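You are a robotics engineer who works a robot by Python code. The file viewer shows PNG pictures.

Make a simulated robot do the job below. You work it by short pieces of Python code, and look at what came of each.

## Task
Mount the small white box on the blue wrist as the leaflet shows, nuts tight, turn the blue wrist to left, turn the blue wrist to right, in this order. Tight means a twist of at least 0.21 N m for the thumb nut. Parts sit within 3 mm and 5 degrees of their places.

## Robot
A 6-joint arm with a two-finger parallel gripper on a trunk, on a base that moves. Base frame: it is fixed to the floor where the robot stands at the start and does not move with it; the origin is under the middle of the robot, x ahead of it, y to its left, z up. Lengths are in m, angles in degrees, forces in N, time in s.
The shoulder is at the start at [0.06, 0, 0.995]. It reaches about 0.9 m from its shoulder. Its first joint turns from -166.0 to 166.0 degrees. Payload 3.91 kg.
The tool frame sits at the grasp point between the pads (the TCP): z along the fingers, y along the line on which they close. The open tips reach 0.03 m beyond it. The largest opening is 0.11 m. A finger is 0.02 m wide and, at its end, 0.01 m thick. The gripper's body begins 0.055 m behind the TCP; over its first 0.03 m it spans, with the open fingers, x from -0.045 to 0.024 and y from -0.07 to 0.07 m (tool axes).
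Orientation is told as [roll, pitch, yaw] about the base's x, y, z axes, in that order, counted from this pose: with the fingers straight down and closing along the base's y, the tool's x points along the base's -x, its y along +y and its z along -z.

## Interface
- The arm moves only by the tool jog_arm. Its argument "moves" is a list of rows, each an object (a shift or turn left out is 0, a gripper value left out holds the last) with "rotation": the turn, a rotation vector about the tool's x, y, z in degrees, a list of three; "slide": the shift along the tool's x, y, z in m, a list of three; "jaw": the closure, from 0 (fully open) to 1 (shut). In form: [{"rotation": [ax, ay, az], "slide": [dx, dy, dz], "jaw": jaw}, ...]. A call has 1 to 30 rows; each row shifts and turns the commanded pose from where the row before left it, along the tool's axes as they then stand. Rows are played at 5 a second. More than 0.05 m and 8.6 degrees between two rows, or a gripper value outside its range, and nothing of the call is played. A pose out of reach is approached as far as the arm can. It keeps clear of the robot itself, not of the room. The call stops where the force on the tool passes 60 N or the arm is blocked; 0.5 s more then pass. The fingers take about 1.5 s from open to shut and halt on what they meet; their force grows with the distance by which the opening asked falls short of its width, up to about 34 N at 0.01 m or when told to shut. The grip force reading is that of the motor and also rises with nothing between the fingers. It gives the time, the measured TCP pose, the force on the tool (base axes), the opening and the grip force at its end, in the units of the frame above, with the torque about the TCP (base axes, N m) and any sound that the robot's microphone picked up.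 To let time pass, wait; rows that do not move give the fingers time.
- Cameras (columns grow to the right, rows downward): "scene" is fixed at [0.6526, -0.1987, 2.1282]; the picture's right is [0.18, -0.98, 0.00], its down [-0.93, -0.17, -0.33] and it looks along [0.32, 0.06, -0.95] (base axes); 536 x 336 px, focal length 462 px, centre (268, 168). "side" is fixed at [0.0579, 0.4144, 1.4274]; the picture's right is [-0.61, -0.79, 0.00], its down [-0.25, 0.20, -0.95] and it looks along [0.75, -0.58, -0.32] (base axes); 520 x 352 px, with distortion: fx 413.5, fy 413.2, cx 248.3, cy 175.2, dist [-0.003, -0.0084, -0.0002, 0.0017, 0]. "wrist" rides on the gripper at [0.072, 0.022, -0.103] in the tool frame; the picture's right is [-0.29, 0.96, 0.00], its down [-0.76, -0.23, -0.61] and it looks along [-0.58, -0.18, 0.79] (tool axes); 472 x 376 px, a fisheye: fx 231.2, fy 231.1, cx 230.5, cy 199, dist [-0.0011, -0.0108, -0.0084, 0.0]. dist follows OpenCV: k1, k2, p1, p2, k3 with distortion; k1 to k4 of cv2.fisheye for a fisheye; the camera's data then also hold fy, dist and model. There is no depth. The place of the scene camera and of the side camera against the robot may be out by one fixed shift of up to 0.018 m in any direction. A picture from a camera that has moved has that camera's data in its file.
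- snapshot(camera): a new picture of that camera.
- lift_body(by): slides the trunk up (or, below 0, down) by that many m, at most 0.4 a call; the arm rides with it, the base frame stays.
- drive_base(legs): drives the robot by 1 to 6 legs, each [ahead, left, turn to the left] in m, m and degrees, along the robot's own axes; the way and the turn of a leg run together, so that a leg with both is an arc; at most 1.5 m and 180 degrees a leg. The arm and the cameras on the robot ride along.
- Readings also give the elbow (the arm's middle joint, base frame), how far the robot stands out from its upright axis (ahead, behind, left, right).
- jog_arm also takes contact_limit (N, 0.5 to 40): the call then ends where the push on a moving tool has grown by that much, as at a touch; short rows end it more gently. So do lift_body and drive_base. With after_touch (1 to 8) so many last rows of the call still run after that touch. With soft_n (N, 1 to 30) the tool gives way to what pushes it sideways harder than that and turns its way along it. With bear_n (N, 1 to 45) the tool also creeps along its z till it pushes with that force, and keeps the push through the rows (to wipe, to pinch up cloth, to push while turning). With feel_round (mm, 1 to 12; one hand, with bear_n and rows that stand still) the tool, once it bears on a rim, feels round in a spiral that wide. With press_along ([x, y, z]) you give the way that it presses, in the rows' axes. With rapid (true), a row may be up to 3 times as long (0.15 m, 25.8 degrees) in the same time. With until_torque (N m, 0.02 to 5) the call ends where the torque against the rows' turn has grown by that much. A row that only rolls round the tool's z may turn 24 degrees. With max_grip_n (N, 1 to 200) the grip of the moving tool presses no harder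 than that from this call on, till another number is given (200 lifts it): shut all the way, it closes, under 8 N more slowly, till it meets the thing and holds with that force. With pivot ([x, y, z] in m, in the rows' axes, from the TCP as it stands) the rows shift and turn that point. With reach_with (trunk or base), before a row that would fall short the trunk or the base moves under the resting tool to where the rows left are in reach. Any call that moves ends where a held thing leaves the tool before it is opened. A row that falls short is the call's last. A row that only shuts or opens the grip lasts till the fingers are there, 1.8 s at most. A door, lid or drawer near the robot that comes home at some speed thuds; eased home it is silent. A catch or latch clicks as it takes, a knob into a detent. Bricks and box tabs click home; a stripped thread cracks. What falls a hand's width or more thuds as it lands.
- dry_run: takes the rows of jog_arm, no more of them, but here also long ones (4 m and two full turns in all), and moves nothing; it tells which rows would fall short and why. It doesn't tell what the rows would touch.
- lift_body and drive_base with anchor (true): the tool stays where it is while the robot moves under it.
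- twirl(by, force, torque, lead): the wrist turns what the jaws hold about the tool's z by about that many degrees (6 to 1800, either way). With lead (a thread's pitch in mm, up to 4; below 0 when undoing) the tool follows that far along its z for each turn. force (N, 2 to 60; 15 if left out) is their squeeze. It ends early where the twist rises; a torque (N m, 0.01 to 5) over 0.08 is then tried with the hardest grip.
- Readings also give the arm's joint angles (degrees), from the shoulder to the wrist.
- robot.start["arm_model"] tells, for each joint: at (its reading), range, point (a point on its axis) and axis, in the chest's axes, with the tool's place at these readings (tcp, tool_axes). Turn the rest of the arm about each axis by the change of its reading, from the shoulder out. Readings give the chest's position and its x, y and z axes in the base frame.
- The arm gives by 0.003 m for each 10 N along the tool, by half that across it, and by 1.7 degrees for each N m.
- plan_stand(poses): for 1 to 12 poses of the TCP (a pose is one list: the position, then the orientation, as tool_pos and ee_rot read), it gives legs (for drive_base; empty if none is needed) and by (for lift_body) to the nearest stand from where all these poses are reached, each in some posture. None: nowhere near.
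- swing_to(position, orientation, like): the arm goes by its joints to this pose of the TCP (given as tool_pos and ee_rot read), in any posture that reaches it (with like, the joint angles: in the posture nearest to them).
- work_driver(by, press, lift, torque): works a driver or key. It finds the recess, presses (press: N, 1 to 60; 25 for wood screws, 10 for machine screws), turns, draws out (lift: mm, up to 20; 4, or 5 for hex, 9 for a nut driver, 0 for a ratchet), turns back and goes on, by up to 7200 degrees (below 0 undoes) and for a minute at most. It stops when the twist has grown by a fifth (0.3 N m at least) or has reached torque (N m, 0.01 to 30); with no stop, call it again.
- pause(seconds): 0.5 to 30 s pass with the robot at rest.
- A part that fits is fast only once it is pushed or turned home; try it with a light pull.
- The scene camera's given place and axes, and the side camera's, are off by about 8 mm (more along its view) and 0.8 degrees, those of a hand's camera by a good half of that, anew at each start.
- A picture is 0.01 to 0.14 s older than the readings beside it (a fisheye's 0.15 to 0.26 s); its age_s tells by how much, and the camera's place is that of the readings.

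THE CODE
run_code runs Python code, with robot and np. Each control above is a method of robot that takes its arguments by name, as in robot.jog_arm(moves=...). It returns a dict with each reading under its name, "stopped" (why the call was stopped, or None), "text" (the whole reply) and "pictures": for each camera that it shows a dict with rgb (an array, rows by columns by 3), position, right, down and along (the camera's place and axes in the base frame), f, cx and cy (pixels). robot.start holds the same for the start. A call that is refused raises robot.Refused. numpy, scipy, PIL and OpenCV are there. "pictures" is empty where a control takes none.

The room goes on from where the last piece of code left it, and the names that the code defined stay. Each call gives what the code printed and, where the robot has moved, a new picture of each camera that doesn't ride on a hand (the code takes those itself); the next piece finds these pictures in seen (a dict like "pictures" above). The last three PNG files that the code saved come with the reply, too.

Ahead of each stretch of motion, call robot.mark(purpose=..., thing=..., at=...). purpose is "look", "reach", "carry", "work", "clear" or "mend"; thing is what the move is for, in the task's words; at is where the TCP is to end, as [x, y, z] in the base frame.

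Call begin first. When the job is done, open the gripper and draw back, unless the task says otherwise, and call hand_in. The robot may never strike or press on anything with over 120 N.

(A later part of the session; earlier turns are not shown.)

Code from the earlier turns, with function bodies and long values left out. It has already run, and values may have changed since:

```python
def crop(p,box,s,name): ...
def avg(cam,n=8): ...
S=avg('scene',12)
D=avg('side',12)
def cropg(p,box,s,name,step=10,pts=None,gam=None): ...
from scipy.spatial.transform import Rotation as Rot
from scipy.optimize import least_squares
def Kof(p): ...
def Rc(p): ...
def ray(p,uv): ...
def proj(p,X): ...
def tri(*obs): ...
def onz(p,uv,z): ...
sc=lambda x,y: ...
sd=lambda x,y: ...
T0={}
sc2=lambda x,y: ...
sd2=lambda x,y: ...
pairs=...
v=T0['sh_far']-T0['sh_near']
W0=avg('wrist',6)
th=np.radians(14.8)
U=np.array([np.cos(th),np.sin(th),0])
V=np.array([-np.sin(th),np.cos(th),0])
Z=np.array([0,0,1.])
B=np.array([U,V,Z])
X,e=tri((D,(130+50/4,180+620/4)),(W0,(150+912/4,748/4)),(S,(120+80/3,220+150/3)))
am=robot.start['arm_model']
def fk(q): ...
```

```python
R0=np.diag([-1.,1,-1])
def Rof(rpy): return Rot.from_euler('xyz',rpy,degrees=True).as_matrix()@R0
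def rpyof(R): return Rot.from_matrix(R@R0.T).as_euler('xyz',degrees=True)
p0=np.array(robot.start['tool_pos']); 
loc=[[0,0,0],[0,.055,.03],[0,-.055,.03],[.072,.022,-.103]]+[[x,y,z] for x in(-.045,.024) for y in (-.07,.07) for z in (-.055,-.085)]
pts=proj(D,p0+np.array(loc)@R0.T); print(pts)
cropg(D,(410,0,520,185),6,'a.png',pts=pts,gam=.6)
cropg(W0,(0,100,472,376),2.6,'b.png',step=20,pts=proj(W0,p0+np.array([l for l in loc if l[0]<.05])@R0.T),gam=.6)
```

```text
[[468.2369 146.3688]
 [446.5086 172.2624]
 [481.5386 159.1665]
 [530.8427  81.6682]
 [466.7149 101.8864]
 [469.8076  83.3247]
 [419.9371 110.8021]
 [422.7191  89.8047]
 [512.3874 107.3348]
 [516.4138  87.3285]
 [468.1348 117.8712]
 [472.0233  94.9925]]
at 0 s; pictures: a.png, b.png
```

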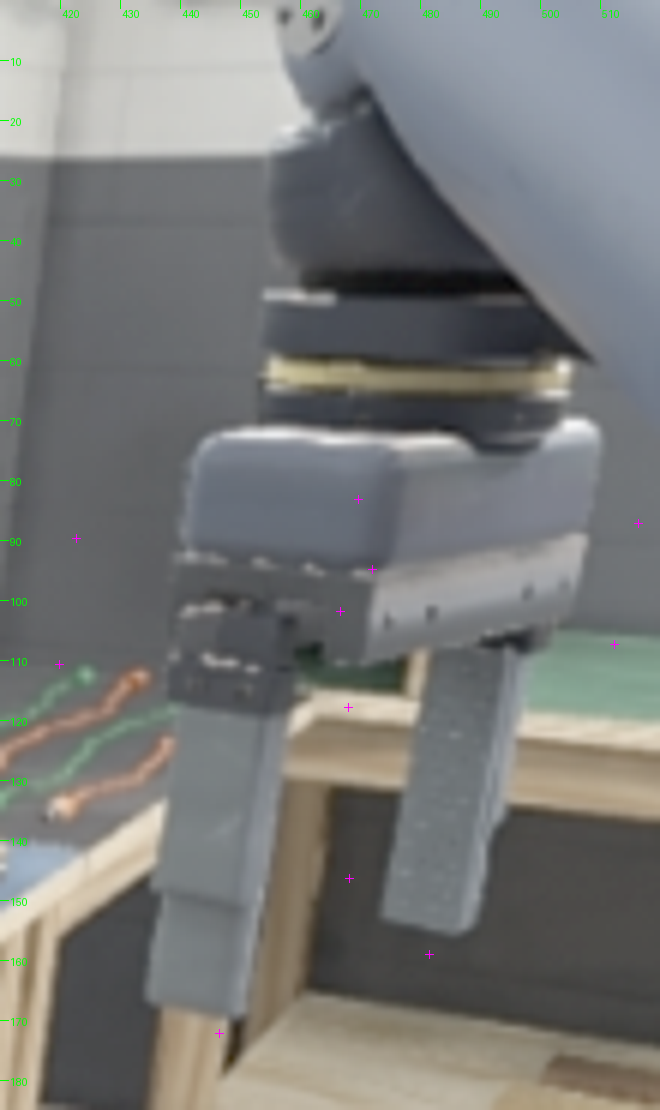

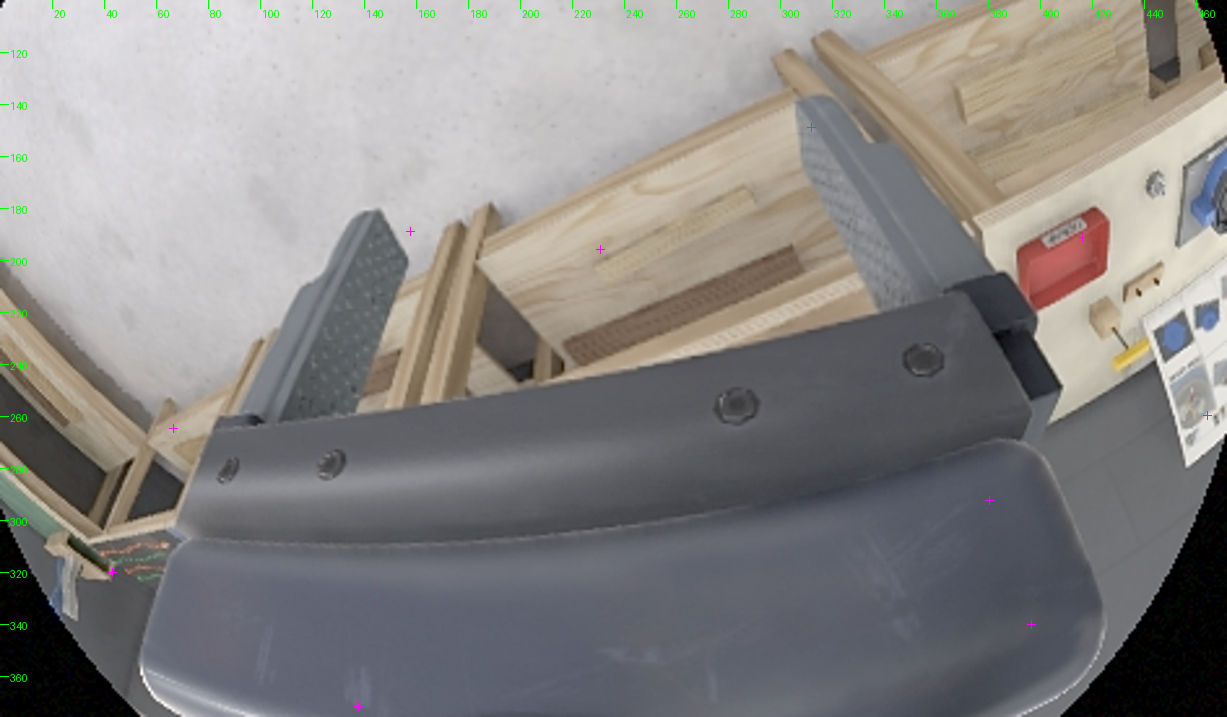

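```python
def Wd(u,v,z): return B.T@np.array([u,v,z])
state={}
def upd(r,show=True):
    state['r']=r; state['p']=np.array(r['tool_pos']); state['R']=Rof(r['ee_rot'])
    if show: print(r['text']); print('uvz',B@state['p'])
    return r
views={}
def view(name,n=6):
    robot.snapshot(camera='wrist')
    w=avg('wrist',n); w['tp']=state['p'].copy(); w['tR']=state['R'].copy(); w['width']=state['r']['width']; w['q']=state['r']['joint angles']; views[name]=w
    print('cam in tool',state['R'].T@(w['position']-state['p']),Rot.from_matrix(state['R'].T@Rc(w)).as_rotvec(degrees=True))
    return w
upd(robot.start,False); view('start')
goal=Wd(.46,-.345,0)
robot.mark(purpose='reach',thing='yellow strip',at=[1.083,.176,.885])
r=upd(robot.drive_base(legs=[[float(goal[0]),float(goal[1]),0]]))
w=view('stand')
cropg(w,(0,0,472,300),2.6,'a.png',step=20)
```

```text
cam in tool [ 0.0729  0.022  -0.1022] [-25.6703 -34.8226 102.5244]
t: 3.3
tool_pos: [0.8437, -0.4441, 1.2693]
ee_rot: [0.0, 0.0, -0.9]
contact_force: [0.0, -1.1, -0.5]
ft_torque: [0.02, 0.01, 0.01]
width: 0.1098
grip_force: 0.0
joint angles: [38.7, 9.7, 0.0, 55.1, 0.0, 115.2, -38.7]
elbow: [0.5981, -0.2407, 1.3604]
trunk travel left (down, up): [-0.435, 0.155]
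robot x, y, heading: [0.5162, -0.2208, -0.8]
stands out: [0.388, 0.296, 0.296, 0.296]
chest position: [0.5142, -0.22, 0.995]
chest axes: [[0.9999, -0.0154, 0.0], [0.0154, 0.9999, -0.0002], [0.0, 0.0002, 1.0]]
uvz [ 0.7023 -0.6449  1.2693]
cam in tool [ 0.0729  0.0237 -0.1032] [-25.8259 -34.7411 102.5787]
at 3 s; pictures: scene, side, a.png
```

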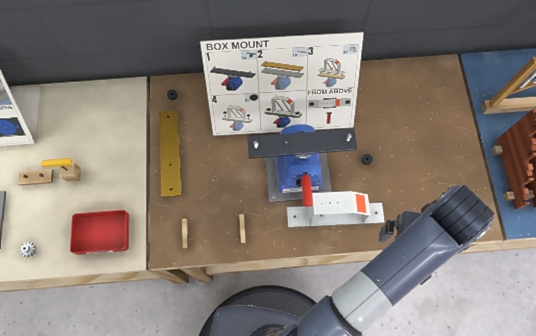

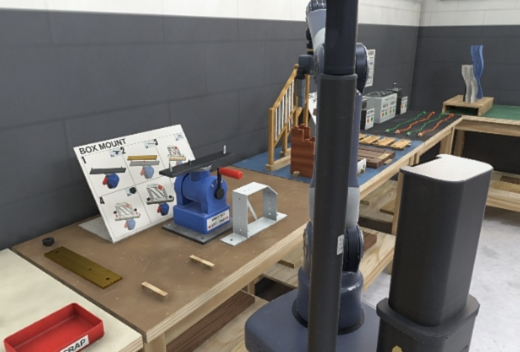

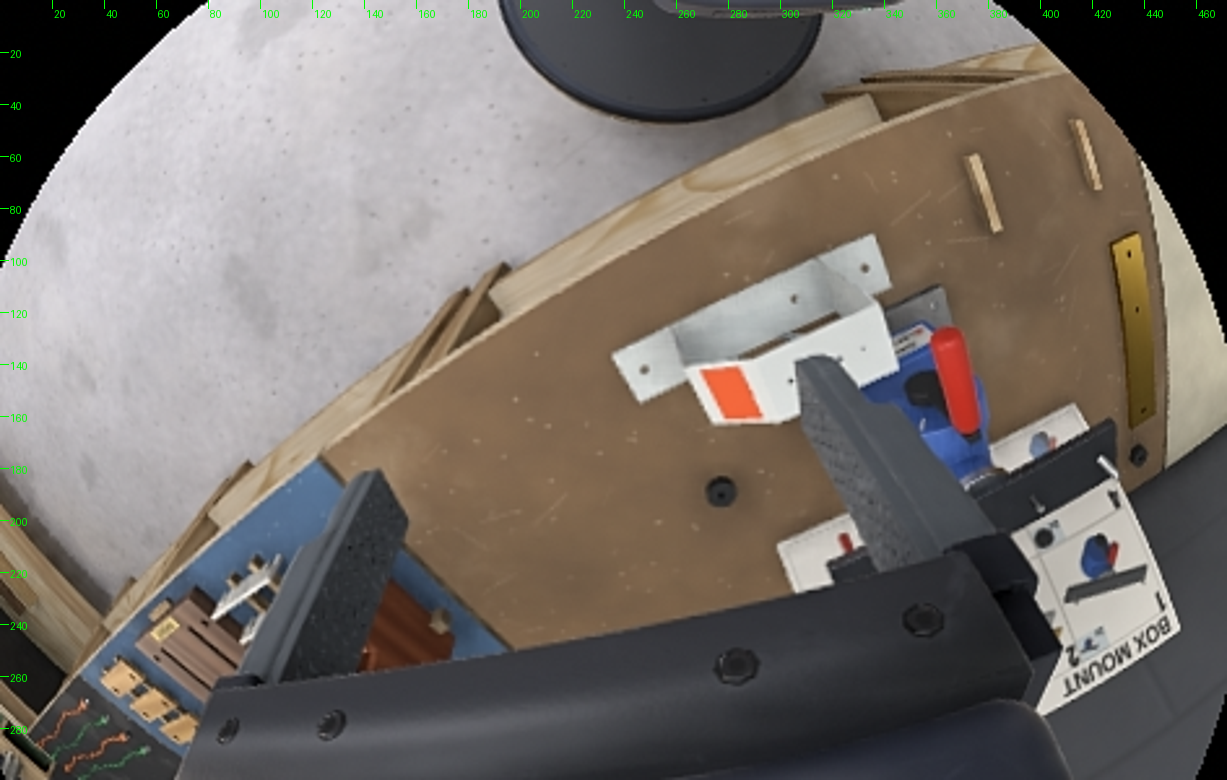

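```python
from scipy.spatial.transform import Slerp
from scipy.interpolate import PchipInterpolator
for k in views: print(k,views[k]['position'],views[k]['right'],views[k]['along'])
cmd={'p':state['p'].copy(),'R':state['R'].copy(),'jaw':0.}
def rows_from(poses,jaws=None,p=None,R=None):
    p=cmd['p'] if p is None else p; R=cmd['R'] if R is None else R; rows=[]
    for i,(p1,R1) in enumerate(poses):
        row={'slide':[float(x) for x in R.T@(p1-p)],'rotation':[float(x) for x in Rot.from_matrix(R.T@R1).as_rotvec(degrees=True)]}
        if jaws is not None and jaws[i] is not None: row['jaw']=float(jaws[i])
        rows.append(row); p,R=p1,R1
    return rows
def path(wps,vs=.04,va=7.5,ease=True):
    ps=[cmd['p']]+[np.array(w[0],float) for w in wps]; Rs=[cmd['R']]+[w[1] for w in wps]
    seg=[max(np.linalg.norm(ps[i+1]-ps[i])/vs,np.degrees(Rot.from_matrix(Rs[i].T@Rs[i+1]).magnitude())/va,1e-3) for i in range(len(wps))]
    s=np.r_[0,np.cumsum(seg)]; f=PchipInterpolator(s,np.array(ps)); sl=Slerp(s,Rot.from_matrix(np.array(Rs)))
    n=max(int(np.ceil(s[-1])),1)
    while True:
        wv=np.ones(n)
        if ease and n>=3:
            wv=np.minimum(1,np.minimum(np.arange(1,n+1),np.arange(n,0,-1))/2.6)
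        t=np.clip(np.cumsum(wv)/wv.sum()*s[-1],0,s[-1])
        poses=[(f(x),sl(x).as_matrix()) for x in t]; rr=rows_from(poses)
        if np.diff(np.r_[0,t]).max()<=1.02 and max(np.linalg.norm(r['slide']) for r in rr)<.0495 and max(np.linalg.norm(r['rotation']) for r in rr)<8.5: return poses
        n+=1
def play(poses,jaw=None,show=True,**kw):
    jaws=None if jaw is None else [jaw]*len(poses)
    for i in range(0,len(poses),30):
        rows=rows_from(poses[i:i+30],None if jaws is None else jaws[i:i+30])
        r=upd(robot.jog_arm(moves=rows,**kw),False)
        if r['stopped']:
            cmd['p'],cmd['R']=state['p'].copy(),state['R'].copy(); break
        cmd['p'],cmd['R']=poses[i:i+30][-1]
    if show: brief(r)
    return r
def brief(r):
    skip=('elbow','trunk','robot x','stands out','chest axes')
    print(' | '.join(l for l in r['text'].split('\n') if not l.startswith(skip))); print('  uvz',B@state['p'],'err mm',((state['p']-cmd['p'])*1000).round(1))
def go(wps,jaw=None,vs=.04,va=7.5,**kw): return play(path(wps,vs,va),jaw,**kw)
def Ry(yaw,lean=0): return Rof([0,-lean,yaw])
print(Ry(15,30)[:,2])
r=go([(Wd(.93,-.37,1.20),Ry(10))],jaw=.25)
w=view('pass1')
cropg(w,(0,0,472,300),2.6,'a.png',step=20,pts=proj(w,np.array(list(T0.values()))))
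```

```text
start [ 0.2596 -0.1956  1.3721] [ 0.2904  0.9569 -0.0019] [ 0.5813 -0.178  -0.794 ]
stand [ 0.7712 -0.4193  1.3725] [0.3055 0.9522 0.0008] [ 0.5792 -0.1851 -0.7938]
[ 0.483   0.1294 -0.866 ]
t: 6.4 | tool_pos: [0.9972, -0.1196, 1.1986] | ee_rot: [-0.1, 0.0, 10.2] | contact_force: [-0.3, 0.3, -0.9] | ft_torque: [0.0, 0.01, 0.01] | width: 0.0831 | grip_force: 0.1 | joint angles: [-14.3, 20.6, 0.0, 54.5, -0.1, 104.9, 3.2] | joints allow a turn about the tool's z of: [160.0, -170.0] | chest position: [0.5147, -0.2195, 0.9949]
  uvz [ 0.9336 -0.3704  1.1986] err mm [ 3.5  0.6 -1.4]
cam in tool [ 0.0732  0.0227 -0.1027] [-25.7282 -34.6253 102.6394]
at 6 s; pictures: scene, side, a.png
```

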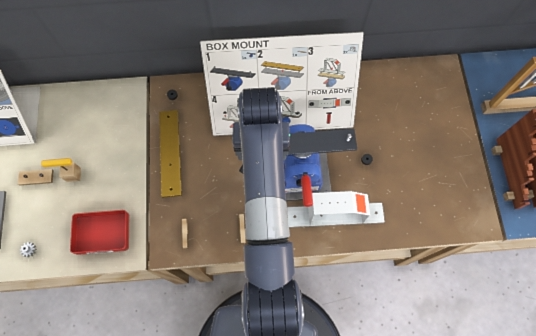

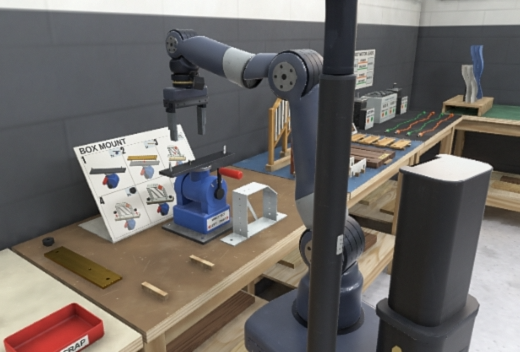

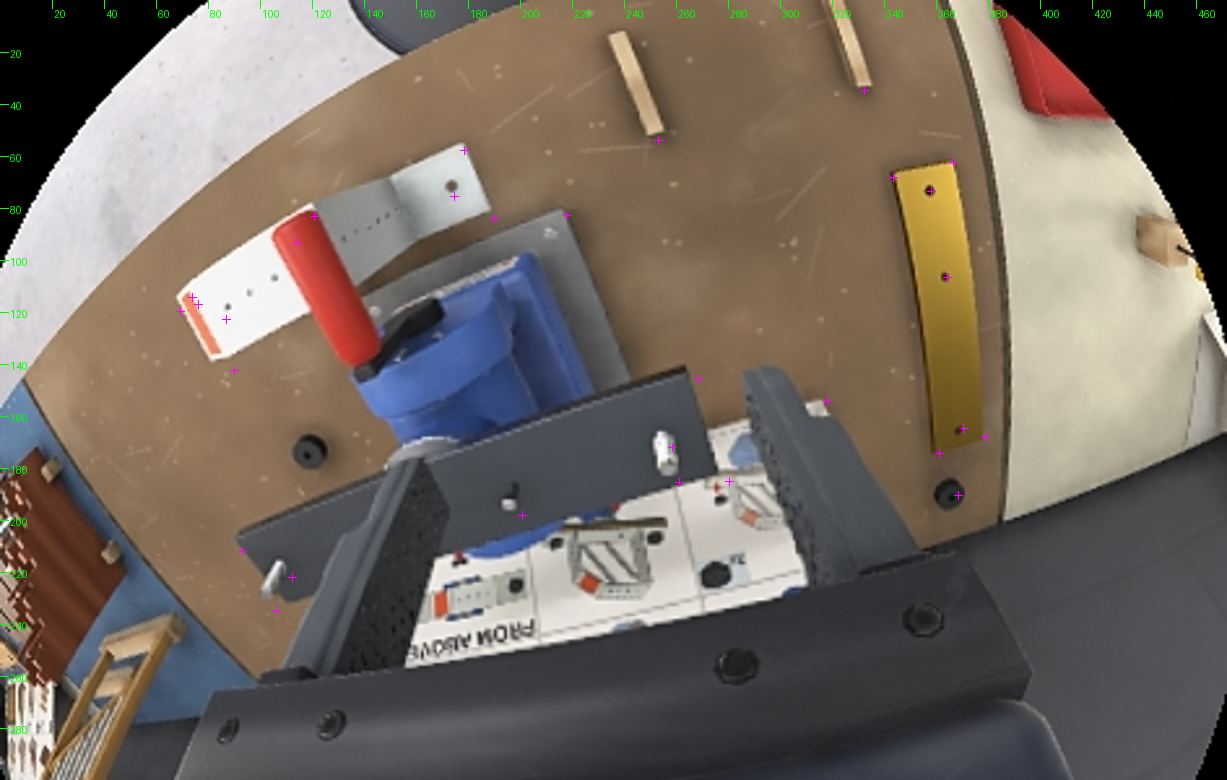

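```python
fixed={'pass1':(avg('scene',6),avg('side',6))}
cmd['p']=(cmd['p']+2*state['p'])/3
r=go([(Wd(1.03,-.19,1.13),Ry(14)),(Wd(1.088,-.109,.95),Ry(16))])
w=view('strip_above'); fixed['strip_above']=(avg('scene',6),avg('side',6))
cropg(w,(60,0,400,280),3.5,'a.png',step=20,pts=proj(w,np.array(list(T0.values()))))
cropg(views['pass1'],(60,40,290,250),5,'b.png',step=10)
cropg(views['stand'],(220,40,460,250),5,'c.png',step=10)
```

```text
t: 9.8 | tool_pos: [1.0782, 0.1714, 0.9506] | ee_rot: [0.0, 0.0, 16.0] | contact_force: [-0.1, 0.4, -0.2] | ft_torque: [0.0, -0.02, 0.02] | width: 0.0831 | grip_force: 0.0 | joint angles: [-38.8, 60.4, 0.0, 32.0, 0.1, 87.5, 22.0] | joints allow a turn about the tool's z of: [150.0, -190.0] | chest position: [0.5169, -0.2185, 0.9956]
  uvz [ 1.0862 -0.1097  0.9506] err mm [-1.5 -1.1  0.6]
cam in tool [ 0.0722  0.0218 -0.103 ] [-25.9071 -34.7412 102.5811]
at 10 s; pictures: scene, side, a.png, b.png, c.png
```

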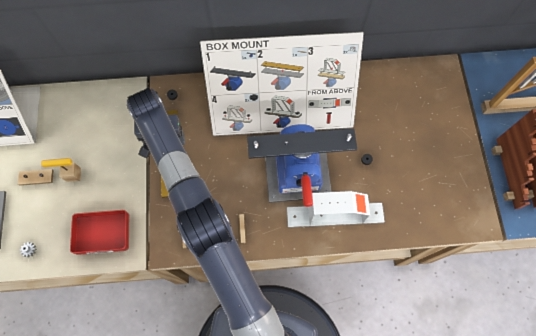

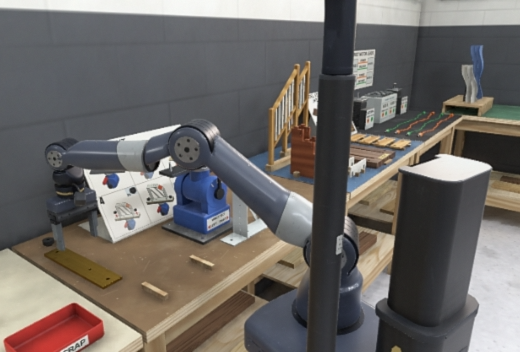

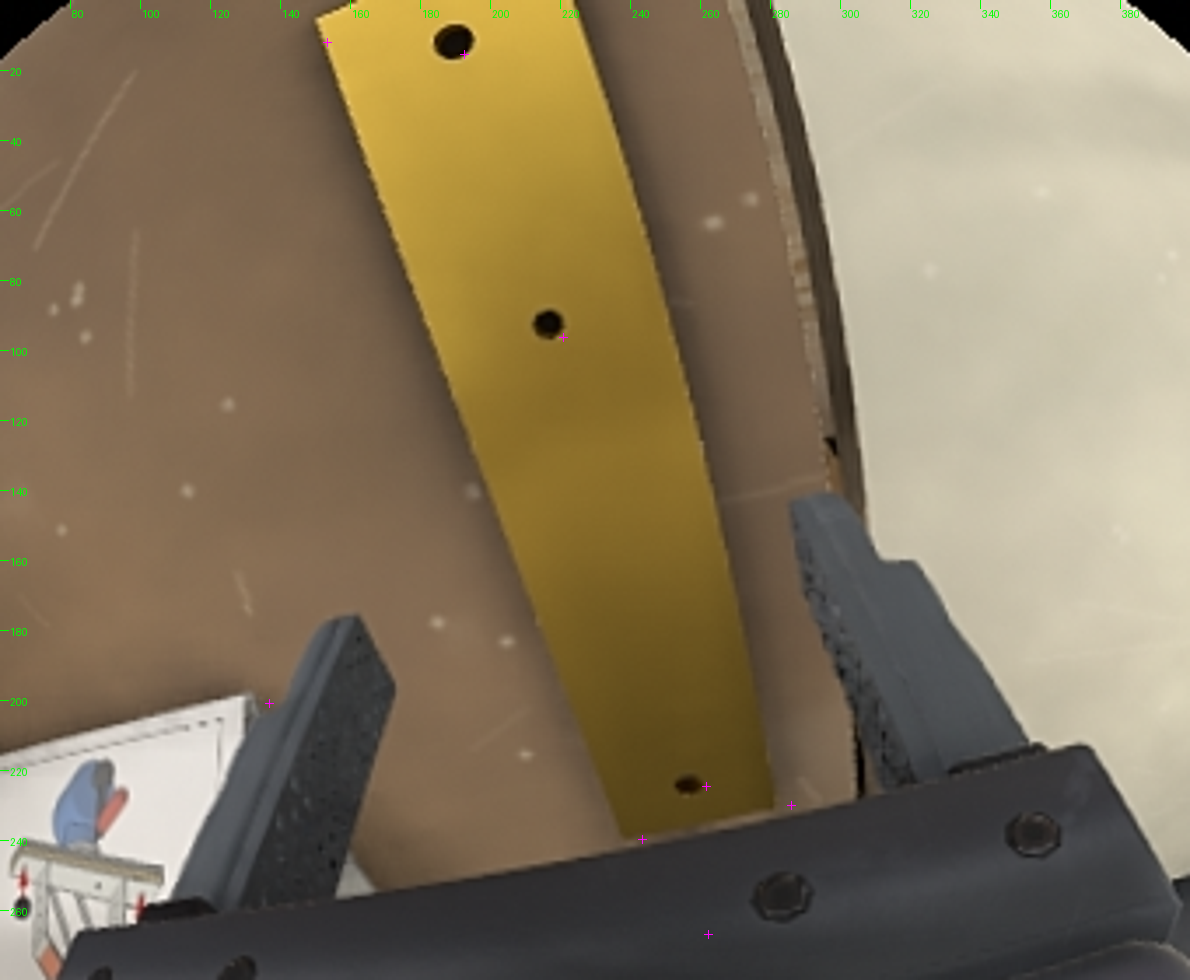

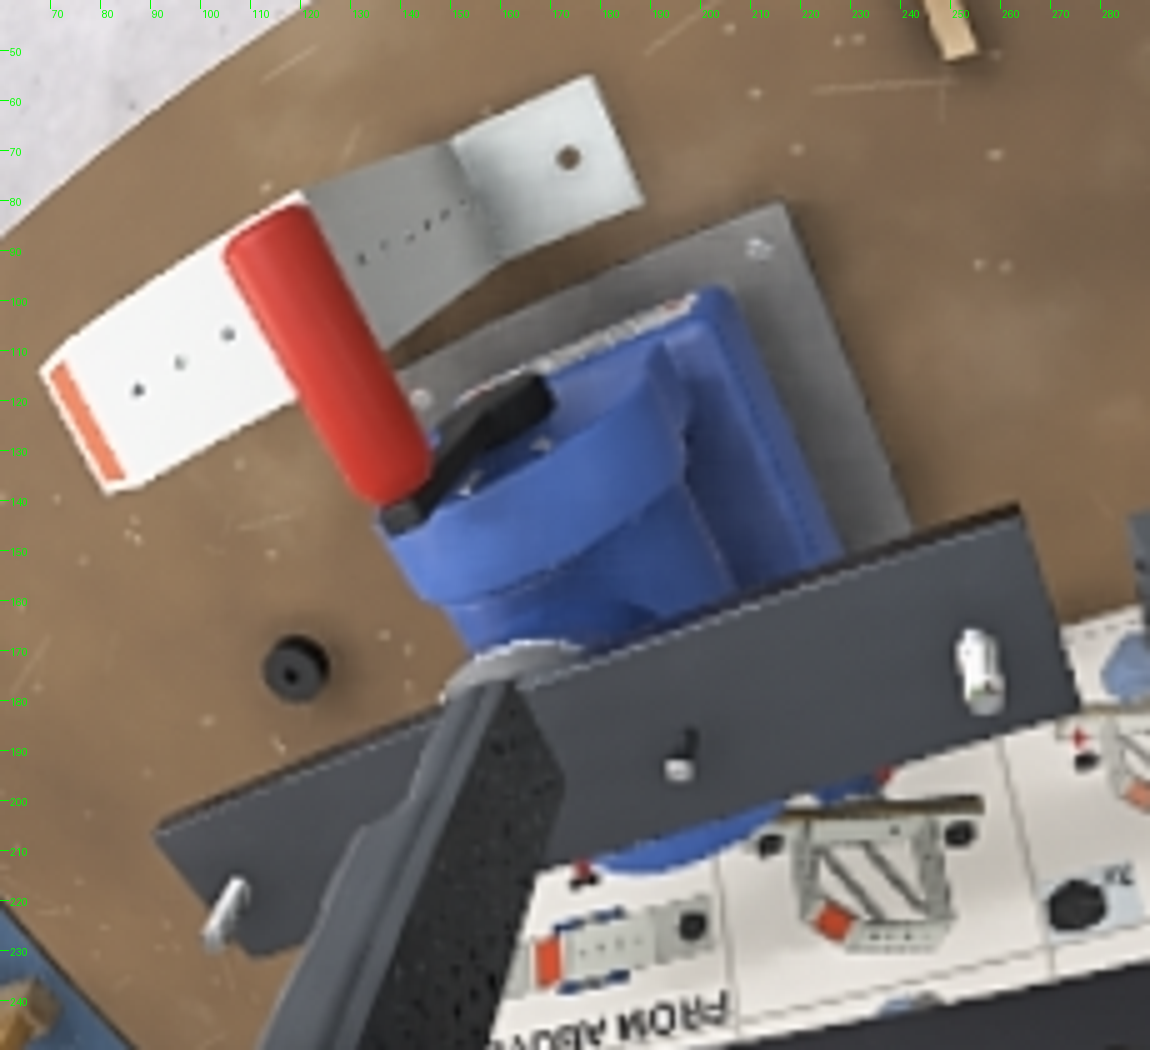

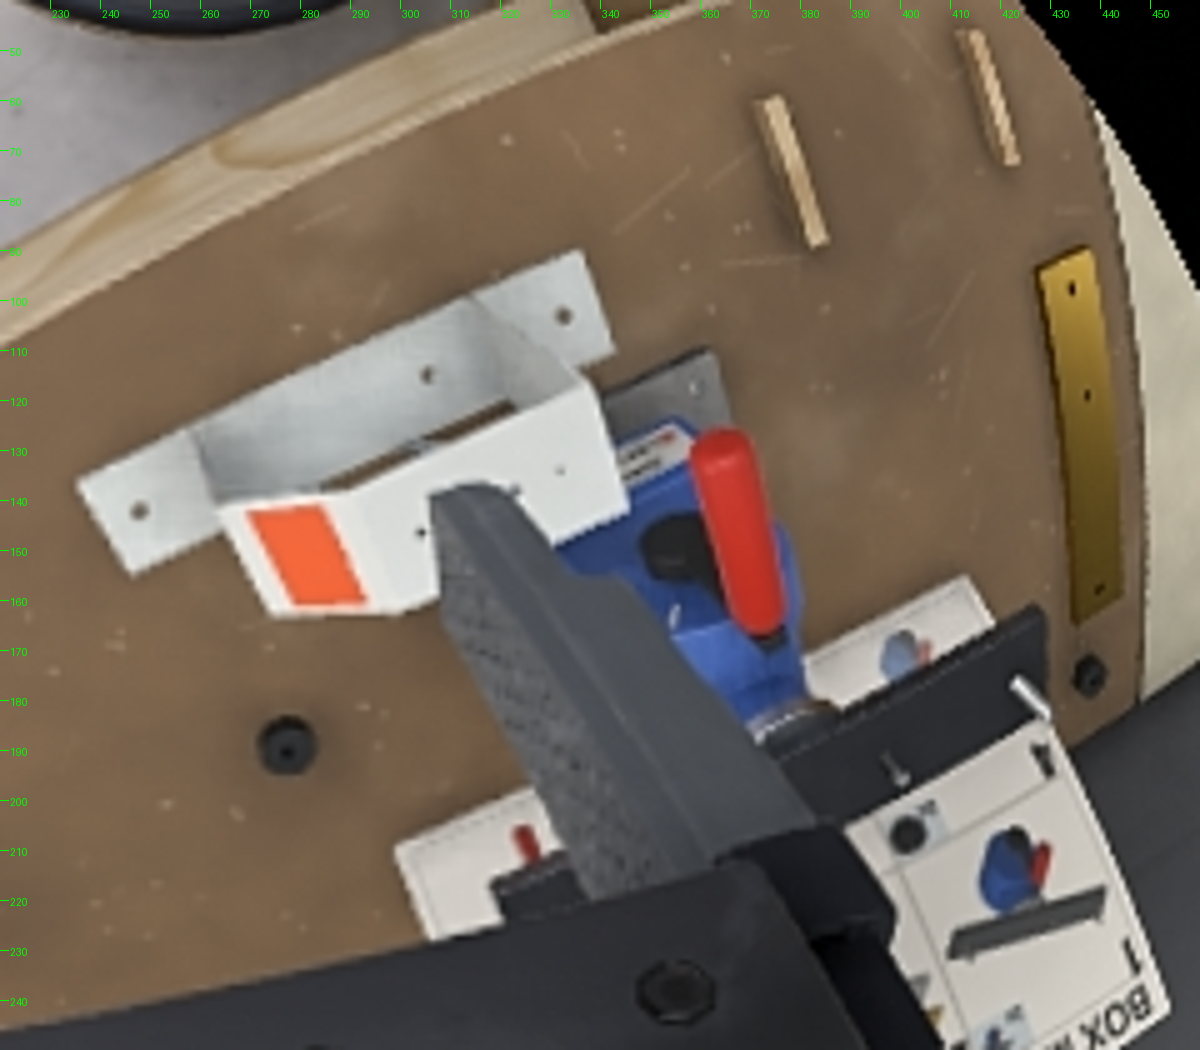

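```python
from scipy import ndimage as ndi
def blob(p,uv,rad,sign=-1):
    g=p['rgb'].astype(float).mean(2); u,v=uv
    yy,xx=np.mgrid[:g.shape[0],:g.shape[1]]+.5
    for it in range(4):
        d=np.hypot(xx-u,yy-v); ring=(d>rad)&(d<rad+1.5); m=d<=rad
        bg=np.median(g[ring]); a=sign*(g[m]-bg); wgt=np.clip(a-.25*a.max(),0,.5*a.max())
        u,v=(xx[m]*wgt).sum()/wgt.sum(),(yy[m]*wgt).sum()/wgt.sum()
    return (u,v)
cams={'S':S,'D':D}
def cam(n): return cams[n] if n in cams else views[n]
obs=[]
def ob(c,name,uv,sig=.6,rad=None,sign=-1):
    if rad: uv=blob(cam(c),uv,rad,sign)
    obs.append((c,name,np.array(uv,float),sig))
fa=lambda x,y:(60+x/3.5,y/3.5); fb=lambda x,y:(60+x/5,40+y/5); fc=lambda x,y:(220+x/5,40+y/5); fp=lambda x,y:(x/2.6,y/2.6)
for n,s,d,a,b,c in [('sh_far',sc2(140,220),sd2(165,160),fa(687,785),fp(958,431),fc(1099,589)),('sh_mid',sc2(152,508),sd2(360,265),fa(548,324),fp(945,277),fc(1087,395)),('sh_near',sc2(156,656),sd2(467,323),fa(453,41),fp(929,190),fc(1072,289))]:
    ob('S',n,s,.3,3);ob('D',n,d,.4,3);ob('strip_above',n,a,.3,8);ob('pass1',n,b,.3,4);ob('stand',n,c,.3,2.5)
ob('S','boxhL',sc(438,812),.3,3);ob('D','boxhL',sd(652,838),.3,3);ob('pass1','boxhL',fb(568,157),.3,4);ob('stand','boxhL',fc(564,316),.3,3.5)
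ob('S','boxhR',sc(1090,782),.3,3);ob('D','boxhR',sd(1017,638),.8);ob('stand','boxhR',fc(139,511),.3,3.5)
for n,l in {'boxFL':[('S',sc(386,896)),('D',sd(677,886)),('pass1',fb(592,74)),('stand',fc(581,249))],
 'boxBL':[('S',sc(376,739)),('D',sd(560,839)),('pass1',fb(645,204)),('stand',fc(616,350))],
 'boxFR':[('S',sc(1158,856)),('D',sd(1098,643)),('stand',fc(76,483))],
 'boxBR':[('S',sc(1137,703)),('stand',fc(131,576))],
 'boxtFL':[('S',sc(594,797)),('D',sd(778,482)),('pass1',fb(302,189)),('stand',fc(587,381))],
 'boxtBL':[('D',sd(662,447)),('stand',fc(630,511))],
 'boxtBR':[('S',sc(890,609)),('D',sd(832,376)),('stand',fc(400,614))],
 'boxsFR':[('S',sc(1037,799)),('D',sd(1020,467)),('stand',fc(217,505)),('pass1',fb(38,371))],
 'boxsBR':[('S',sc(1021,634)),('stand',fc(272,617)),('pass1',fb(107,494))],
 'nutR':[('S',sc(1019,350)),('stand',fc(287,751)),('pass1',fb(291,675))],
 'nutL':[('S',sc2(162,84)),('D',sd2(108,87)),('pass1',fp(951,497))],
 'Ltop':[('S',sc(125,218)),('D',sd(166,216)),('pass1',fb(986,697)),('stand',fc(1044,714))],
 'Lbase':[('S',sc(129,256)),('D',sd(170,290)),('pass1',fb(973,644)),('stand',fc(1017,682))],
 'Rtop':[('S',sc(877,160)),('D',sd(599,83)),('pass1',fb(215,938))],
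 'Rbase':[('S',sc(867,200)),('D',sd(597,149)),('pass1',fb(238,889))],
 'pintop':[('S',sc(371,218)),('D',sd(317,203)),('pass1',fb(679,770)),('stand',fc(901,777))],
 'plFL':[('S',sc(72,349)),('D',sd(175,325)),('pass1',fb(1022,515)),('stand',fc(1046,617))],
 'plFR':[('S',sc(935,281)),('D',sd(682,146)),('pass1',fb(153,836))],
 'plBL':[('S',sc(56,174)),('D',sd(75,293)),('pass1',fb(1081,712))],
 'leafBL':[('S',sc2(410,333)),('D',sd2(500,107)),('strip_above',fa(247,696)),('stand',fc(966,576))]}.items():
    for c,uv in l: ob(c,n,uv,.7)
# specks seen from strip_above, matched by projection
for i,a in enumerate([fa(713,222),fa(750,199),fa(228,404),fa(187,490),fa(437,622),fa(506,641),fa(526,754),fa(61,530),fa(85,336)]):
    uv=blob(views['strip_above'],a,4,1); X=onz(views['strip_above'],(uv[0]+4,uv[1]+2),.851)
    ob('strip_above',f'sp{i}',uv,.4)
    for c,off in(('S',(0,0)),('pass1',(-1,-1))):
        q=proj(cam(c),X)[0]+off; q2=blob(cam(c),q,2.6,1); print(i,c,q,np.array(q2)-q); ob(c,f'sp{i}',q2,.4)
fing=[((1,1,.1098),(306.0,138.6)),((-1,1,.1098),(308.2,163)),((1,-1,.1098),(145.4,180.8)),((-1,-1,.1098),(156.9,201.2)),((1,1,.0831),(285.4,142.9)),((1,-1,.0831),(162.3,175.4)),((-1,-1,.0831),(173.1,196.6))]
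def setpose(p,pos,R):
    q=dict(p); q['position']=pos; q['right'],q['down'],q['along']=R.T; return q
CM_p=np.array([.0724,.022,-.103]); CM_R=Rot.from_matrix([views[k]['tR'].T@Rc(views[k]) for k in views]).mean().as_matrix()
def toolpose(w):
    R2=Rc(w)@CM_R.T; R=Rot.from_matrix([R2,w['tR']]).mean().as_matrix()
    return (w['position']-R2@CM_p+w['tp'])/2,R
sol={}
tobs=[]   # observations of points that ride with the tool
def BA(extra=None,verbose=True):
    vn=sorted({o[0] for o in obs if o[0] not in cams}); pn=sorted({o[1] for o in obs})
    X0=[]
    for n in pn:
        l=[(cam(o[0]),o[2]) for o in obs if o[1]==n]; X0.append(sol['P'][n] if 'P' in sol and n in sol['P'] else tri(*l)[0])
    x0=np.r_[np.zeros(18+6*len(vn)),.851,.01,np.ravel(X0)]; k0=18+6*len(vn)
    tp={n:toolpose(views[n]) for n in vn}; RS={n:Rc(cams[n]) for n in 'SD'}
    grp={c:([pn.index(o[1]) for o in obs if o[0]==c],np.array([o[2] for o in obs if o[0]==c]),np.array([o[3] for o in obs if o[0]==c])) for c in vn+['S','D']}
    rv=lambda a:Rot.from_rotvec(a).as_matrix()
    def un(x):
        mp=CM_p+x[:3]; mR=rv(x[3:6])@CM_R; C={};TP={}
        for i,n in enumerate('SD'): C[n]=setpose(cams[n],cams[n]['position']+x[6+6*i:9+6*i],rv(x[9+6*i:12+6*i])@RS[n])
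        for i,n in enumerate(vn):
            p=tp[n][0]+x[18+6*i:21+6*i]; R=rv(x[21+6*i:24+6*i])@tp[n][1]; C[n]=setpose(views[n],p+R@mp,R@mR); TP[n]=(p,R)
        return mp,mR,C,TP,x[k0+2:].reshape(-1,3)
    def res(x):
        mp,mR,C,TP,P=un(x); Pd=dict(zip(pn,P))
        r=[x[:3]/.004,x[3:6]/np.radians(.45),x[6:9]/.012,x[9:12]/np.radians(.8),x[12:15]/.012,x[15:18]/np.radians(.8)]
        for i in range(len(vn)): r+=[x[18+6*i:21+6*i]/.0005,x[21+6*i:24+6*i]/np.radians(.08)]
        for c,(ix,uv,sg) in grp.items(): r.append(((proj(C[c],P[ix])-uv)/sg[:,None]).ravel())
        ct=setpose(views['start'],mp,mR)
        r.append((proj(ct,np.array([[f[0][0]*x[k0+1],f[0][1]*f[0][2]/2,.0297] for f in fing]))-np.array([f[1] for f in fing])).ravel()/1.0)
        r.append([(Pd[n][2]-x[k0])/.0002 for n in pn if n.startswith('sp')])
        r.append([(Pd[a][2]-Pd[b][2])/.0002 for a,b in(('sh_far','sh_mid'),('sh_near','sh_mid'),('boxhL','boxhR'),('nutL','nutR'))])
        r.append((Pd['Ltop']-Pd['Lbase'])[:2]/.0003); r.append((Pd['Rtop']-Pd['Rbase']-Pd['Ltop']+Pd['Lbase'])/.0002)
        if extra: r.append(extra(Pd))
        return np.concatenate(r)
    s=least_squares(res,x0,loss='soft_l1',f_scale=1.5,x_scale=.001)
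    mp,mR,C,TP,P=un(s.x); sd_=np.sqrt(np.diag(np.linalg.pinv(s.jac.T@s.jac)))
    sol.update(mp=mp,mR=mR,C=C,TP=TP,P=dict(zip(pn,P)),zt=s.x[k0])
    if verbose:
        print('cost',s.cost,'n',len(s.fun),'mount',s.x[:3]*1e3,np.degrees(s.x[3:6]),'sd',sd_[:3]*1e3,np.degrees(sd_[3:6]),'table',s.x[k0],sd_[k0],'fw',s.x[k0+1])
        print('S',s.x[6:9],np.degrees(s.x[9:12]),'D',s.x[12:15],np.degrees(s.x[15:18]))
        for i,n in enumerate(pn):
            if not n.startswith('sp'): print(n,B@P[i],(sd_[k0+2+3*i:k0+5+3*i]*1e3).round(1))
        for o in obs:
            e=proj(C[o[0]],sol['P'][o[1]])[0]-o[2]
            if np.linalg.norm(e)>2.5*o[3]: print('  bad',o[0],o[1],e)
        ct=setpose(views['start'],mp,mR); print('fing',(proj(ct,np.array([[f[0][0]*s.x[k0+1],f[0][1]*f[0][2]/2,.0297] for f in fing]))-np.array([f[1] for f in fing])).round(1).tolist())
BA()
```

```text
0 S [154.5253 171.0393] [0.9874 0.4304]
0 pass1 [377.5993  94.6451] [-0.4291  1.349 ]
1 S [150.9555 172.6279] [0.9491 0.5304]
1 pass1 [380.9118  92.1759] [-0.5077  1.2023]
2 S [200.5906 165.2918] [ 1.1059 -0.1025]
2 pass1 [326.1545 110.761 ] [-1.2275  1.0084]
3 S [208.7205 158.6301] [ 1.1409 -0.2386]
3 pass1 [317.4691 121.8282] [-1.5371  1.0747]
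4 S [189.2213 139.6874] [ 0.491  -0.1092]
4 pass1 [344.5869 141.3273] [-0.9213  1.2502]
5 S [183.2075 136.2991] [0.5056 0.2009]
5 pass1 [351.7521 144.0382] [-0.917   1.0363]
6 S [185.8166 122.3269] [0.2154 0.2308]
6 pass1 [350.2254 161.2606] [-1.1739  1.0125]
7 S [226.1768 159.0189] [ 1.5863 -0.5189]
7 pass1 [294.5792 126.2922] [-2.3994  0.7762]
8 S [212.5418 176.3332] [1.6132 0.0048]
8 pass1 [307.6094  98.5808] [-1.8688  0.7237]
cost 17.845907856480878 n 300 mount [-0.7058  3.0844  3.2527] [ 0.0215  0.1451 -0.4781] sd [0.6539 0.4149 0.789 ] [0.1134 0.1834 0.1294] table 0.8462677304583072 0.001142864113806389 fw 0.009147421440239637
S [-0.0016  0.002   0.    ] [ 0.1888  0.2641 -0.7167] D [ 0.0037 -0.0006 -0.0057] [ 0.3562 -0.0391 -0.4138]
Lbase [ 0.9988 -0.3609  1.0624] [1.2 0.7 1.8]
Ltop [ 0.9989 -0.3608  1.0861] [1.2 0.7 1.8]
Rbase [ 0.9972 -0.5915  1.0616] [1.8 1.5 2.2]
Rtop [ 0.9973 -0.5914  1.0853] [1.8 1.5 2.1]
boxBL [ 0.8902 -0.4342  0.8504] [1.6 1.1 2.4]
boxBR [ 0.8767 -0.7037  0.856 ] [ 5.2  2.2 11.8]
boxFL [ 0.834  -0.4318  0.8503] [1.5 1.1 2.3]
boxFR [ 0.823  -0.7025  0.8493] [2.5 1.7 3.6]
boxhL [ 0.8613 -0.4534  0.8513] [1.3 0.8 1.5]
boxhR [ 0.8508 -0.6834  0.8513] [1.8 1.  1.5]
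boxsBR [ 0.882  -0.6444  0.9468] [1.8 1.4 2.7]
boxsFR [ 0.8254 -0.6408  0.948 ] [1.7 1.3 2.3]
boxtBL [ 0.8879 -0.4946  0.9871] [2.  1.5 2.4]
boxtBR [ 0.8843 -0.5955  0.9858] [2.  1.2 2.7]
boxtFL [ 0.8318 -0.4923  0.9852] [1.2 1.  1.9]
leafBL [ 1.1307 -0.2378  0.8505] [1.7 1.2 2. ]
nutL [ 1.2743 -0.1197  0.8633] [2.3 1.6 2.4]
nutR [ 1.0092 -0.682   0.8633] [2.3 1.6 2.4]
pintop [ 0.9987 -0.4357  1.0758] [1.5 0.9 1.9]
plBL [ 1.028  -0.3418  1.0603] [1.9 1.  2.5]
plFL [ 0.9722 -0.3406  1.0606] [1.3 0.9 2.1]
plFR [ 0.9687 -0.6085  1.0618] [2.  1.9 2.4]
sh_far [ 1.2029 -0.1057  0.8544] [1.2 0.8 1.2]
sh_mid [ 1.0479 -0.1073  0.8544] [0.8 0.6 1.2]
sh_near [ 0.973  -0.108   0.8544] [0.8 0.6 1.2]
fing [[-0.4, -0.2], [0.7, 0.4], [0.3, -0.1], [0.2, -0.5], [-0.3, 0.1], [-0.2, 0.3], [-0.1, -0.1]]
at 10 s; pictures: none, as the robot has not moved
```

```python
Pn=sol['P']; c=(Pn['sh_far']+Pn['sh_near'])/2; v=Pn['sh_far']-Pn['sh_near']; ys=np.degrees(np.arctan2(v[1],v[0])); print(c,ys)
cmd['p'],cmd['R']=[a.copy() for a in sol['TP']['strip_above']]
robot.mark(purpose='reach',thing='yellow strip',at=[float(c[0]),float(c[1]),.878])
r=go([(np.r_[c[:2],.888],Ry(ys))],vs=.025)
r=go([(np.r_[c[:2],.8778],Ry(ys))],vs=.003,contact_limit=4)
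w=view('strip_down')
cropg(w,(60,0,400,280),3.5,'a.png',step=20)
cropg(avg('side'),(30,210,140,300),9,'b.png')
```

```text
[1.0791 0.1746 0.8544] 15.395303311784701
t: 11.0 | tool_pos: [1.0772, 0.1758, 0.8887] | ee_rot: [0.0, 0.0, 15.6] | contact_force: [-0.6, 0.5, -1.1] | ft_torque: [0.02, 0.02, -0.03] | width: 0.0831 | grip_force: 0.0 | joint angles: [-39.1, 63.8, 0.0, 36.3, 0.0, 79.9, 22.7] | joints allow a turn about the tool's z of: [150.0, -190.0] | chest position: [0.517, -0.2185, 0.9957]
  uvz [ 1.0864 -0.1052  0.8887] err mm [-1.9  1.2  0.7]
t: 12.4 | tool_pos: [1.0775, 0.1762, 0.8796] | ee_rot: [0.0, -0.1, 15.6] | contact_force: [-0.3, -0.7, 1.2] | ft_torque: [-0.08, -0.05, -0.02] | width: 0.083 | grip_force: 0.0 | joint angles: [-39.2, 64.2, 0.0, 36.9, 0.1, 78.8, 22.8] | joints allow a turn about the tool's z of: [150.0, -190.0] | chest position: [0.5169, -0.2186, 0.9957]
  uvz [ 1.0868 -0.1049  0.8796] err mm [-1.6  1.6  1.8]
cam in tool [ 0.0714  0.0218 -0.1026] [-25.6627 -34.7201 102.7373]
at 12 s; pictures: scene, side, a.png, b.png
```

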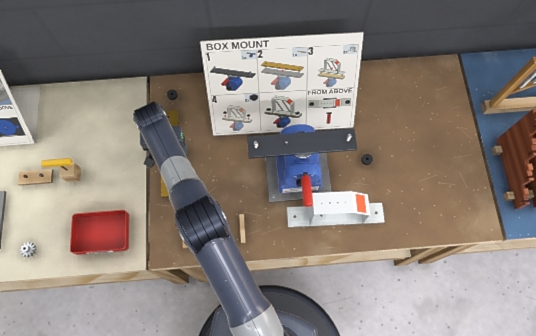

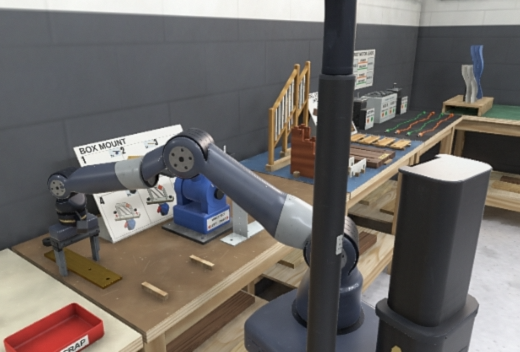

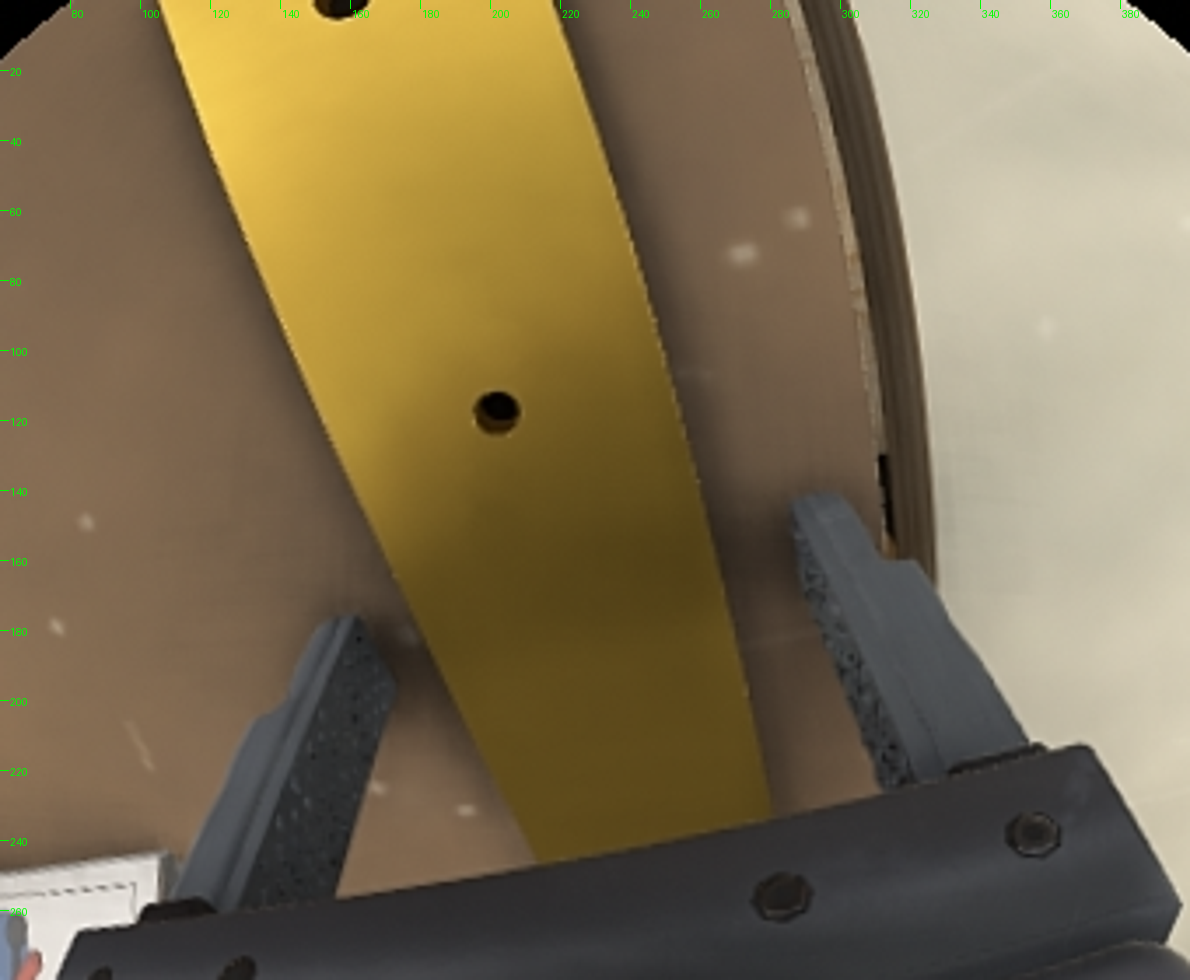

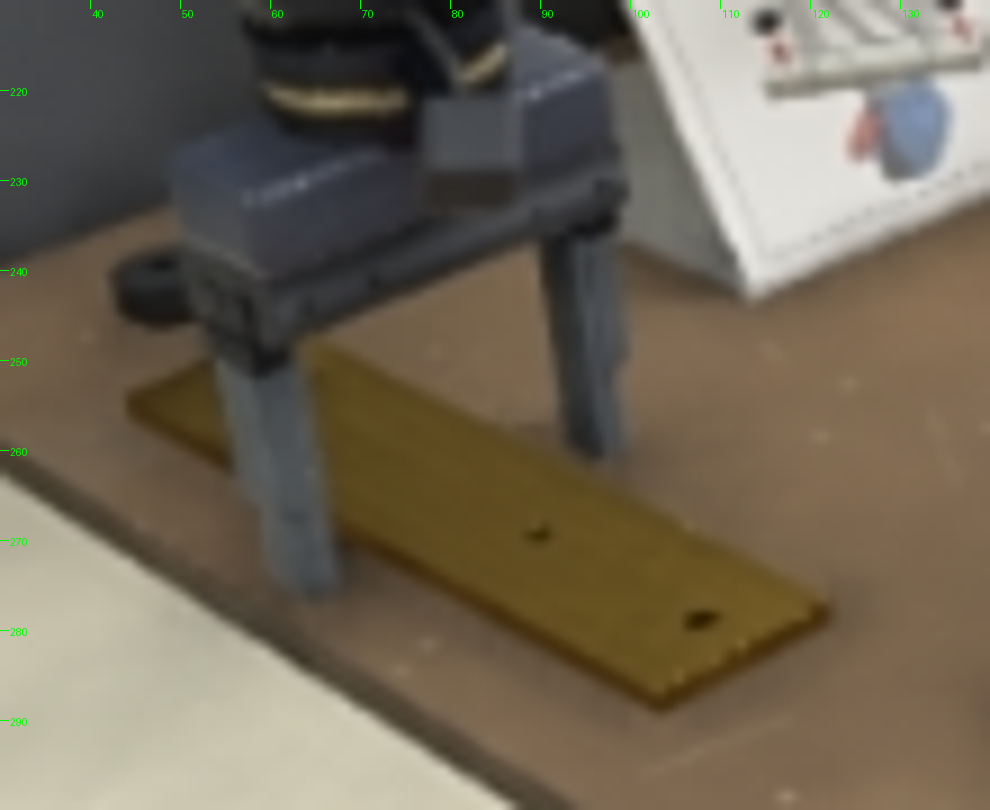

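```python
R=cmd['R']
p1=cmd['p']+R@np.array([.003,-.0005,-.0011]); p2=cmd['p']+R@np.array([.010,-.0017,-.0011])
rows=rows_from([(p1,R),(p2,R),(p2,R),(p2,R),(p2,R),(p2,R)],[.38,.38,.38,1,1,1])
r=upd(robot.jog_arm(moves=rows),False); cmd['p']=p2; brief(r)
w=view('strip_grip')
cropg(w,(60,0,400,280),3.5,'a.png',step=20)
cropg(avg('side'),(30,210,140,300),9,'b.png')
```

```text
t: 14.3 | tool_pos: [1.0689, 0.1695, 0.8813] | ee_rot: [-0.1, 0.0, 15.6] | contact_force: [-0.4, 0.0, 0.5] | mean force: [-0.2, 0.33, 0.22] | ft_torque: [0.19, -0.32, -0.01] | width: 0.0557 | grip_force: 33.9 | joint angles: [-39.3, 62.2, 0.0, 40.7, 0.0, 77.2, 22.9] | joints allow a turn about the tool's z of: [150.0, -190.0] | chest position: [0.5169, -0.2185, 0.9956]
  uvz [ 1.0767 -0.1092  0.8813] err mm [-1.1 -0.8  2.4]
cam in tool [ 0.0712  0.0245 -0.1017] [-25.588  -34.6745 102.595 ]
at 14 s; pictures: scene, side, a.png, b.png
```

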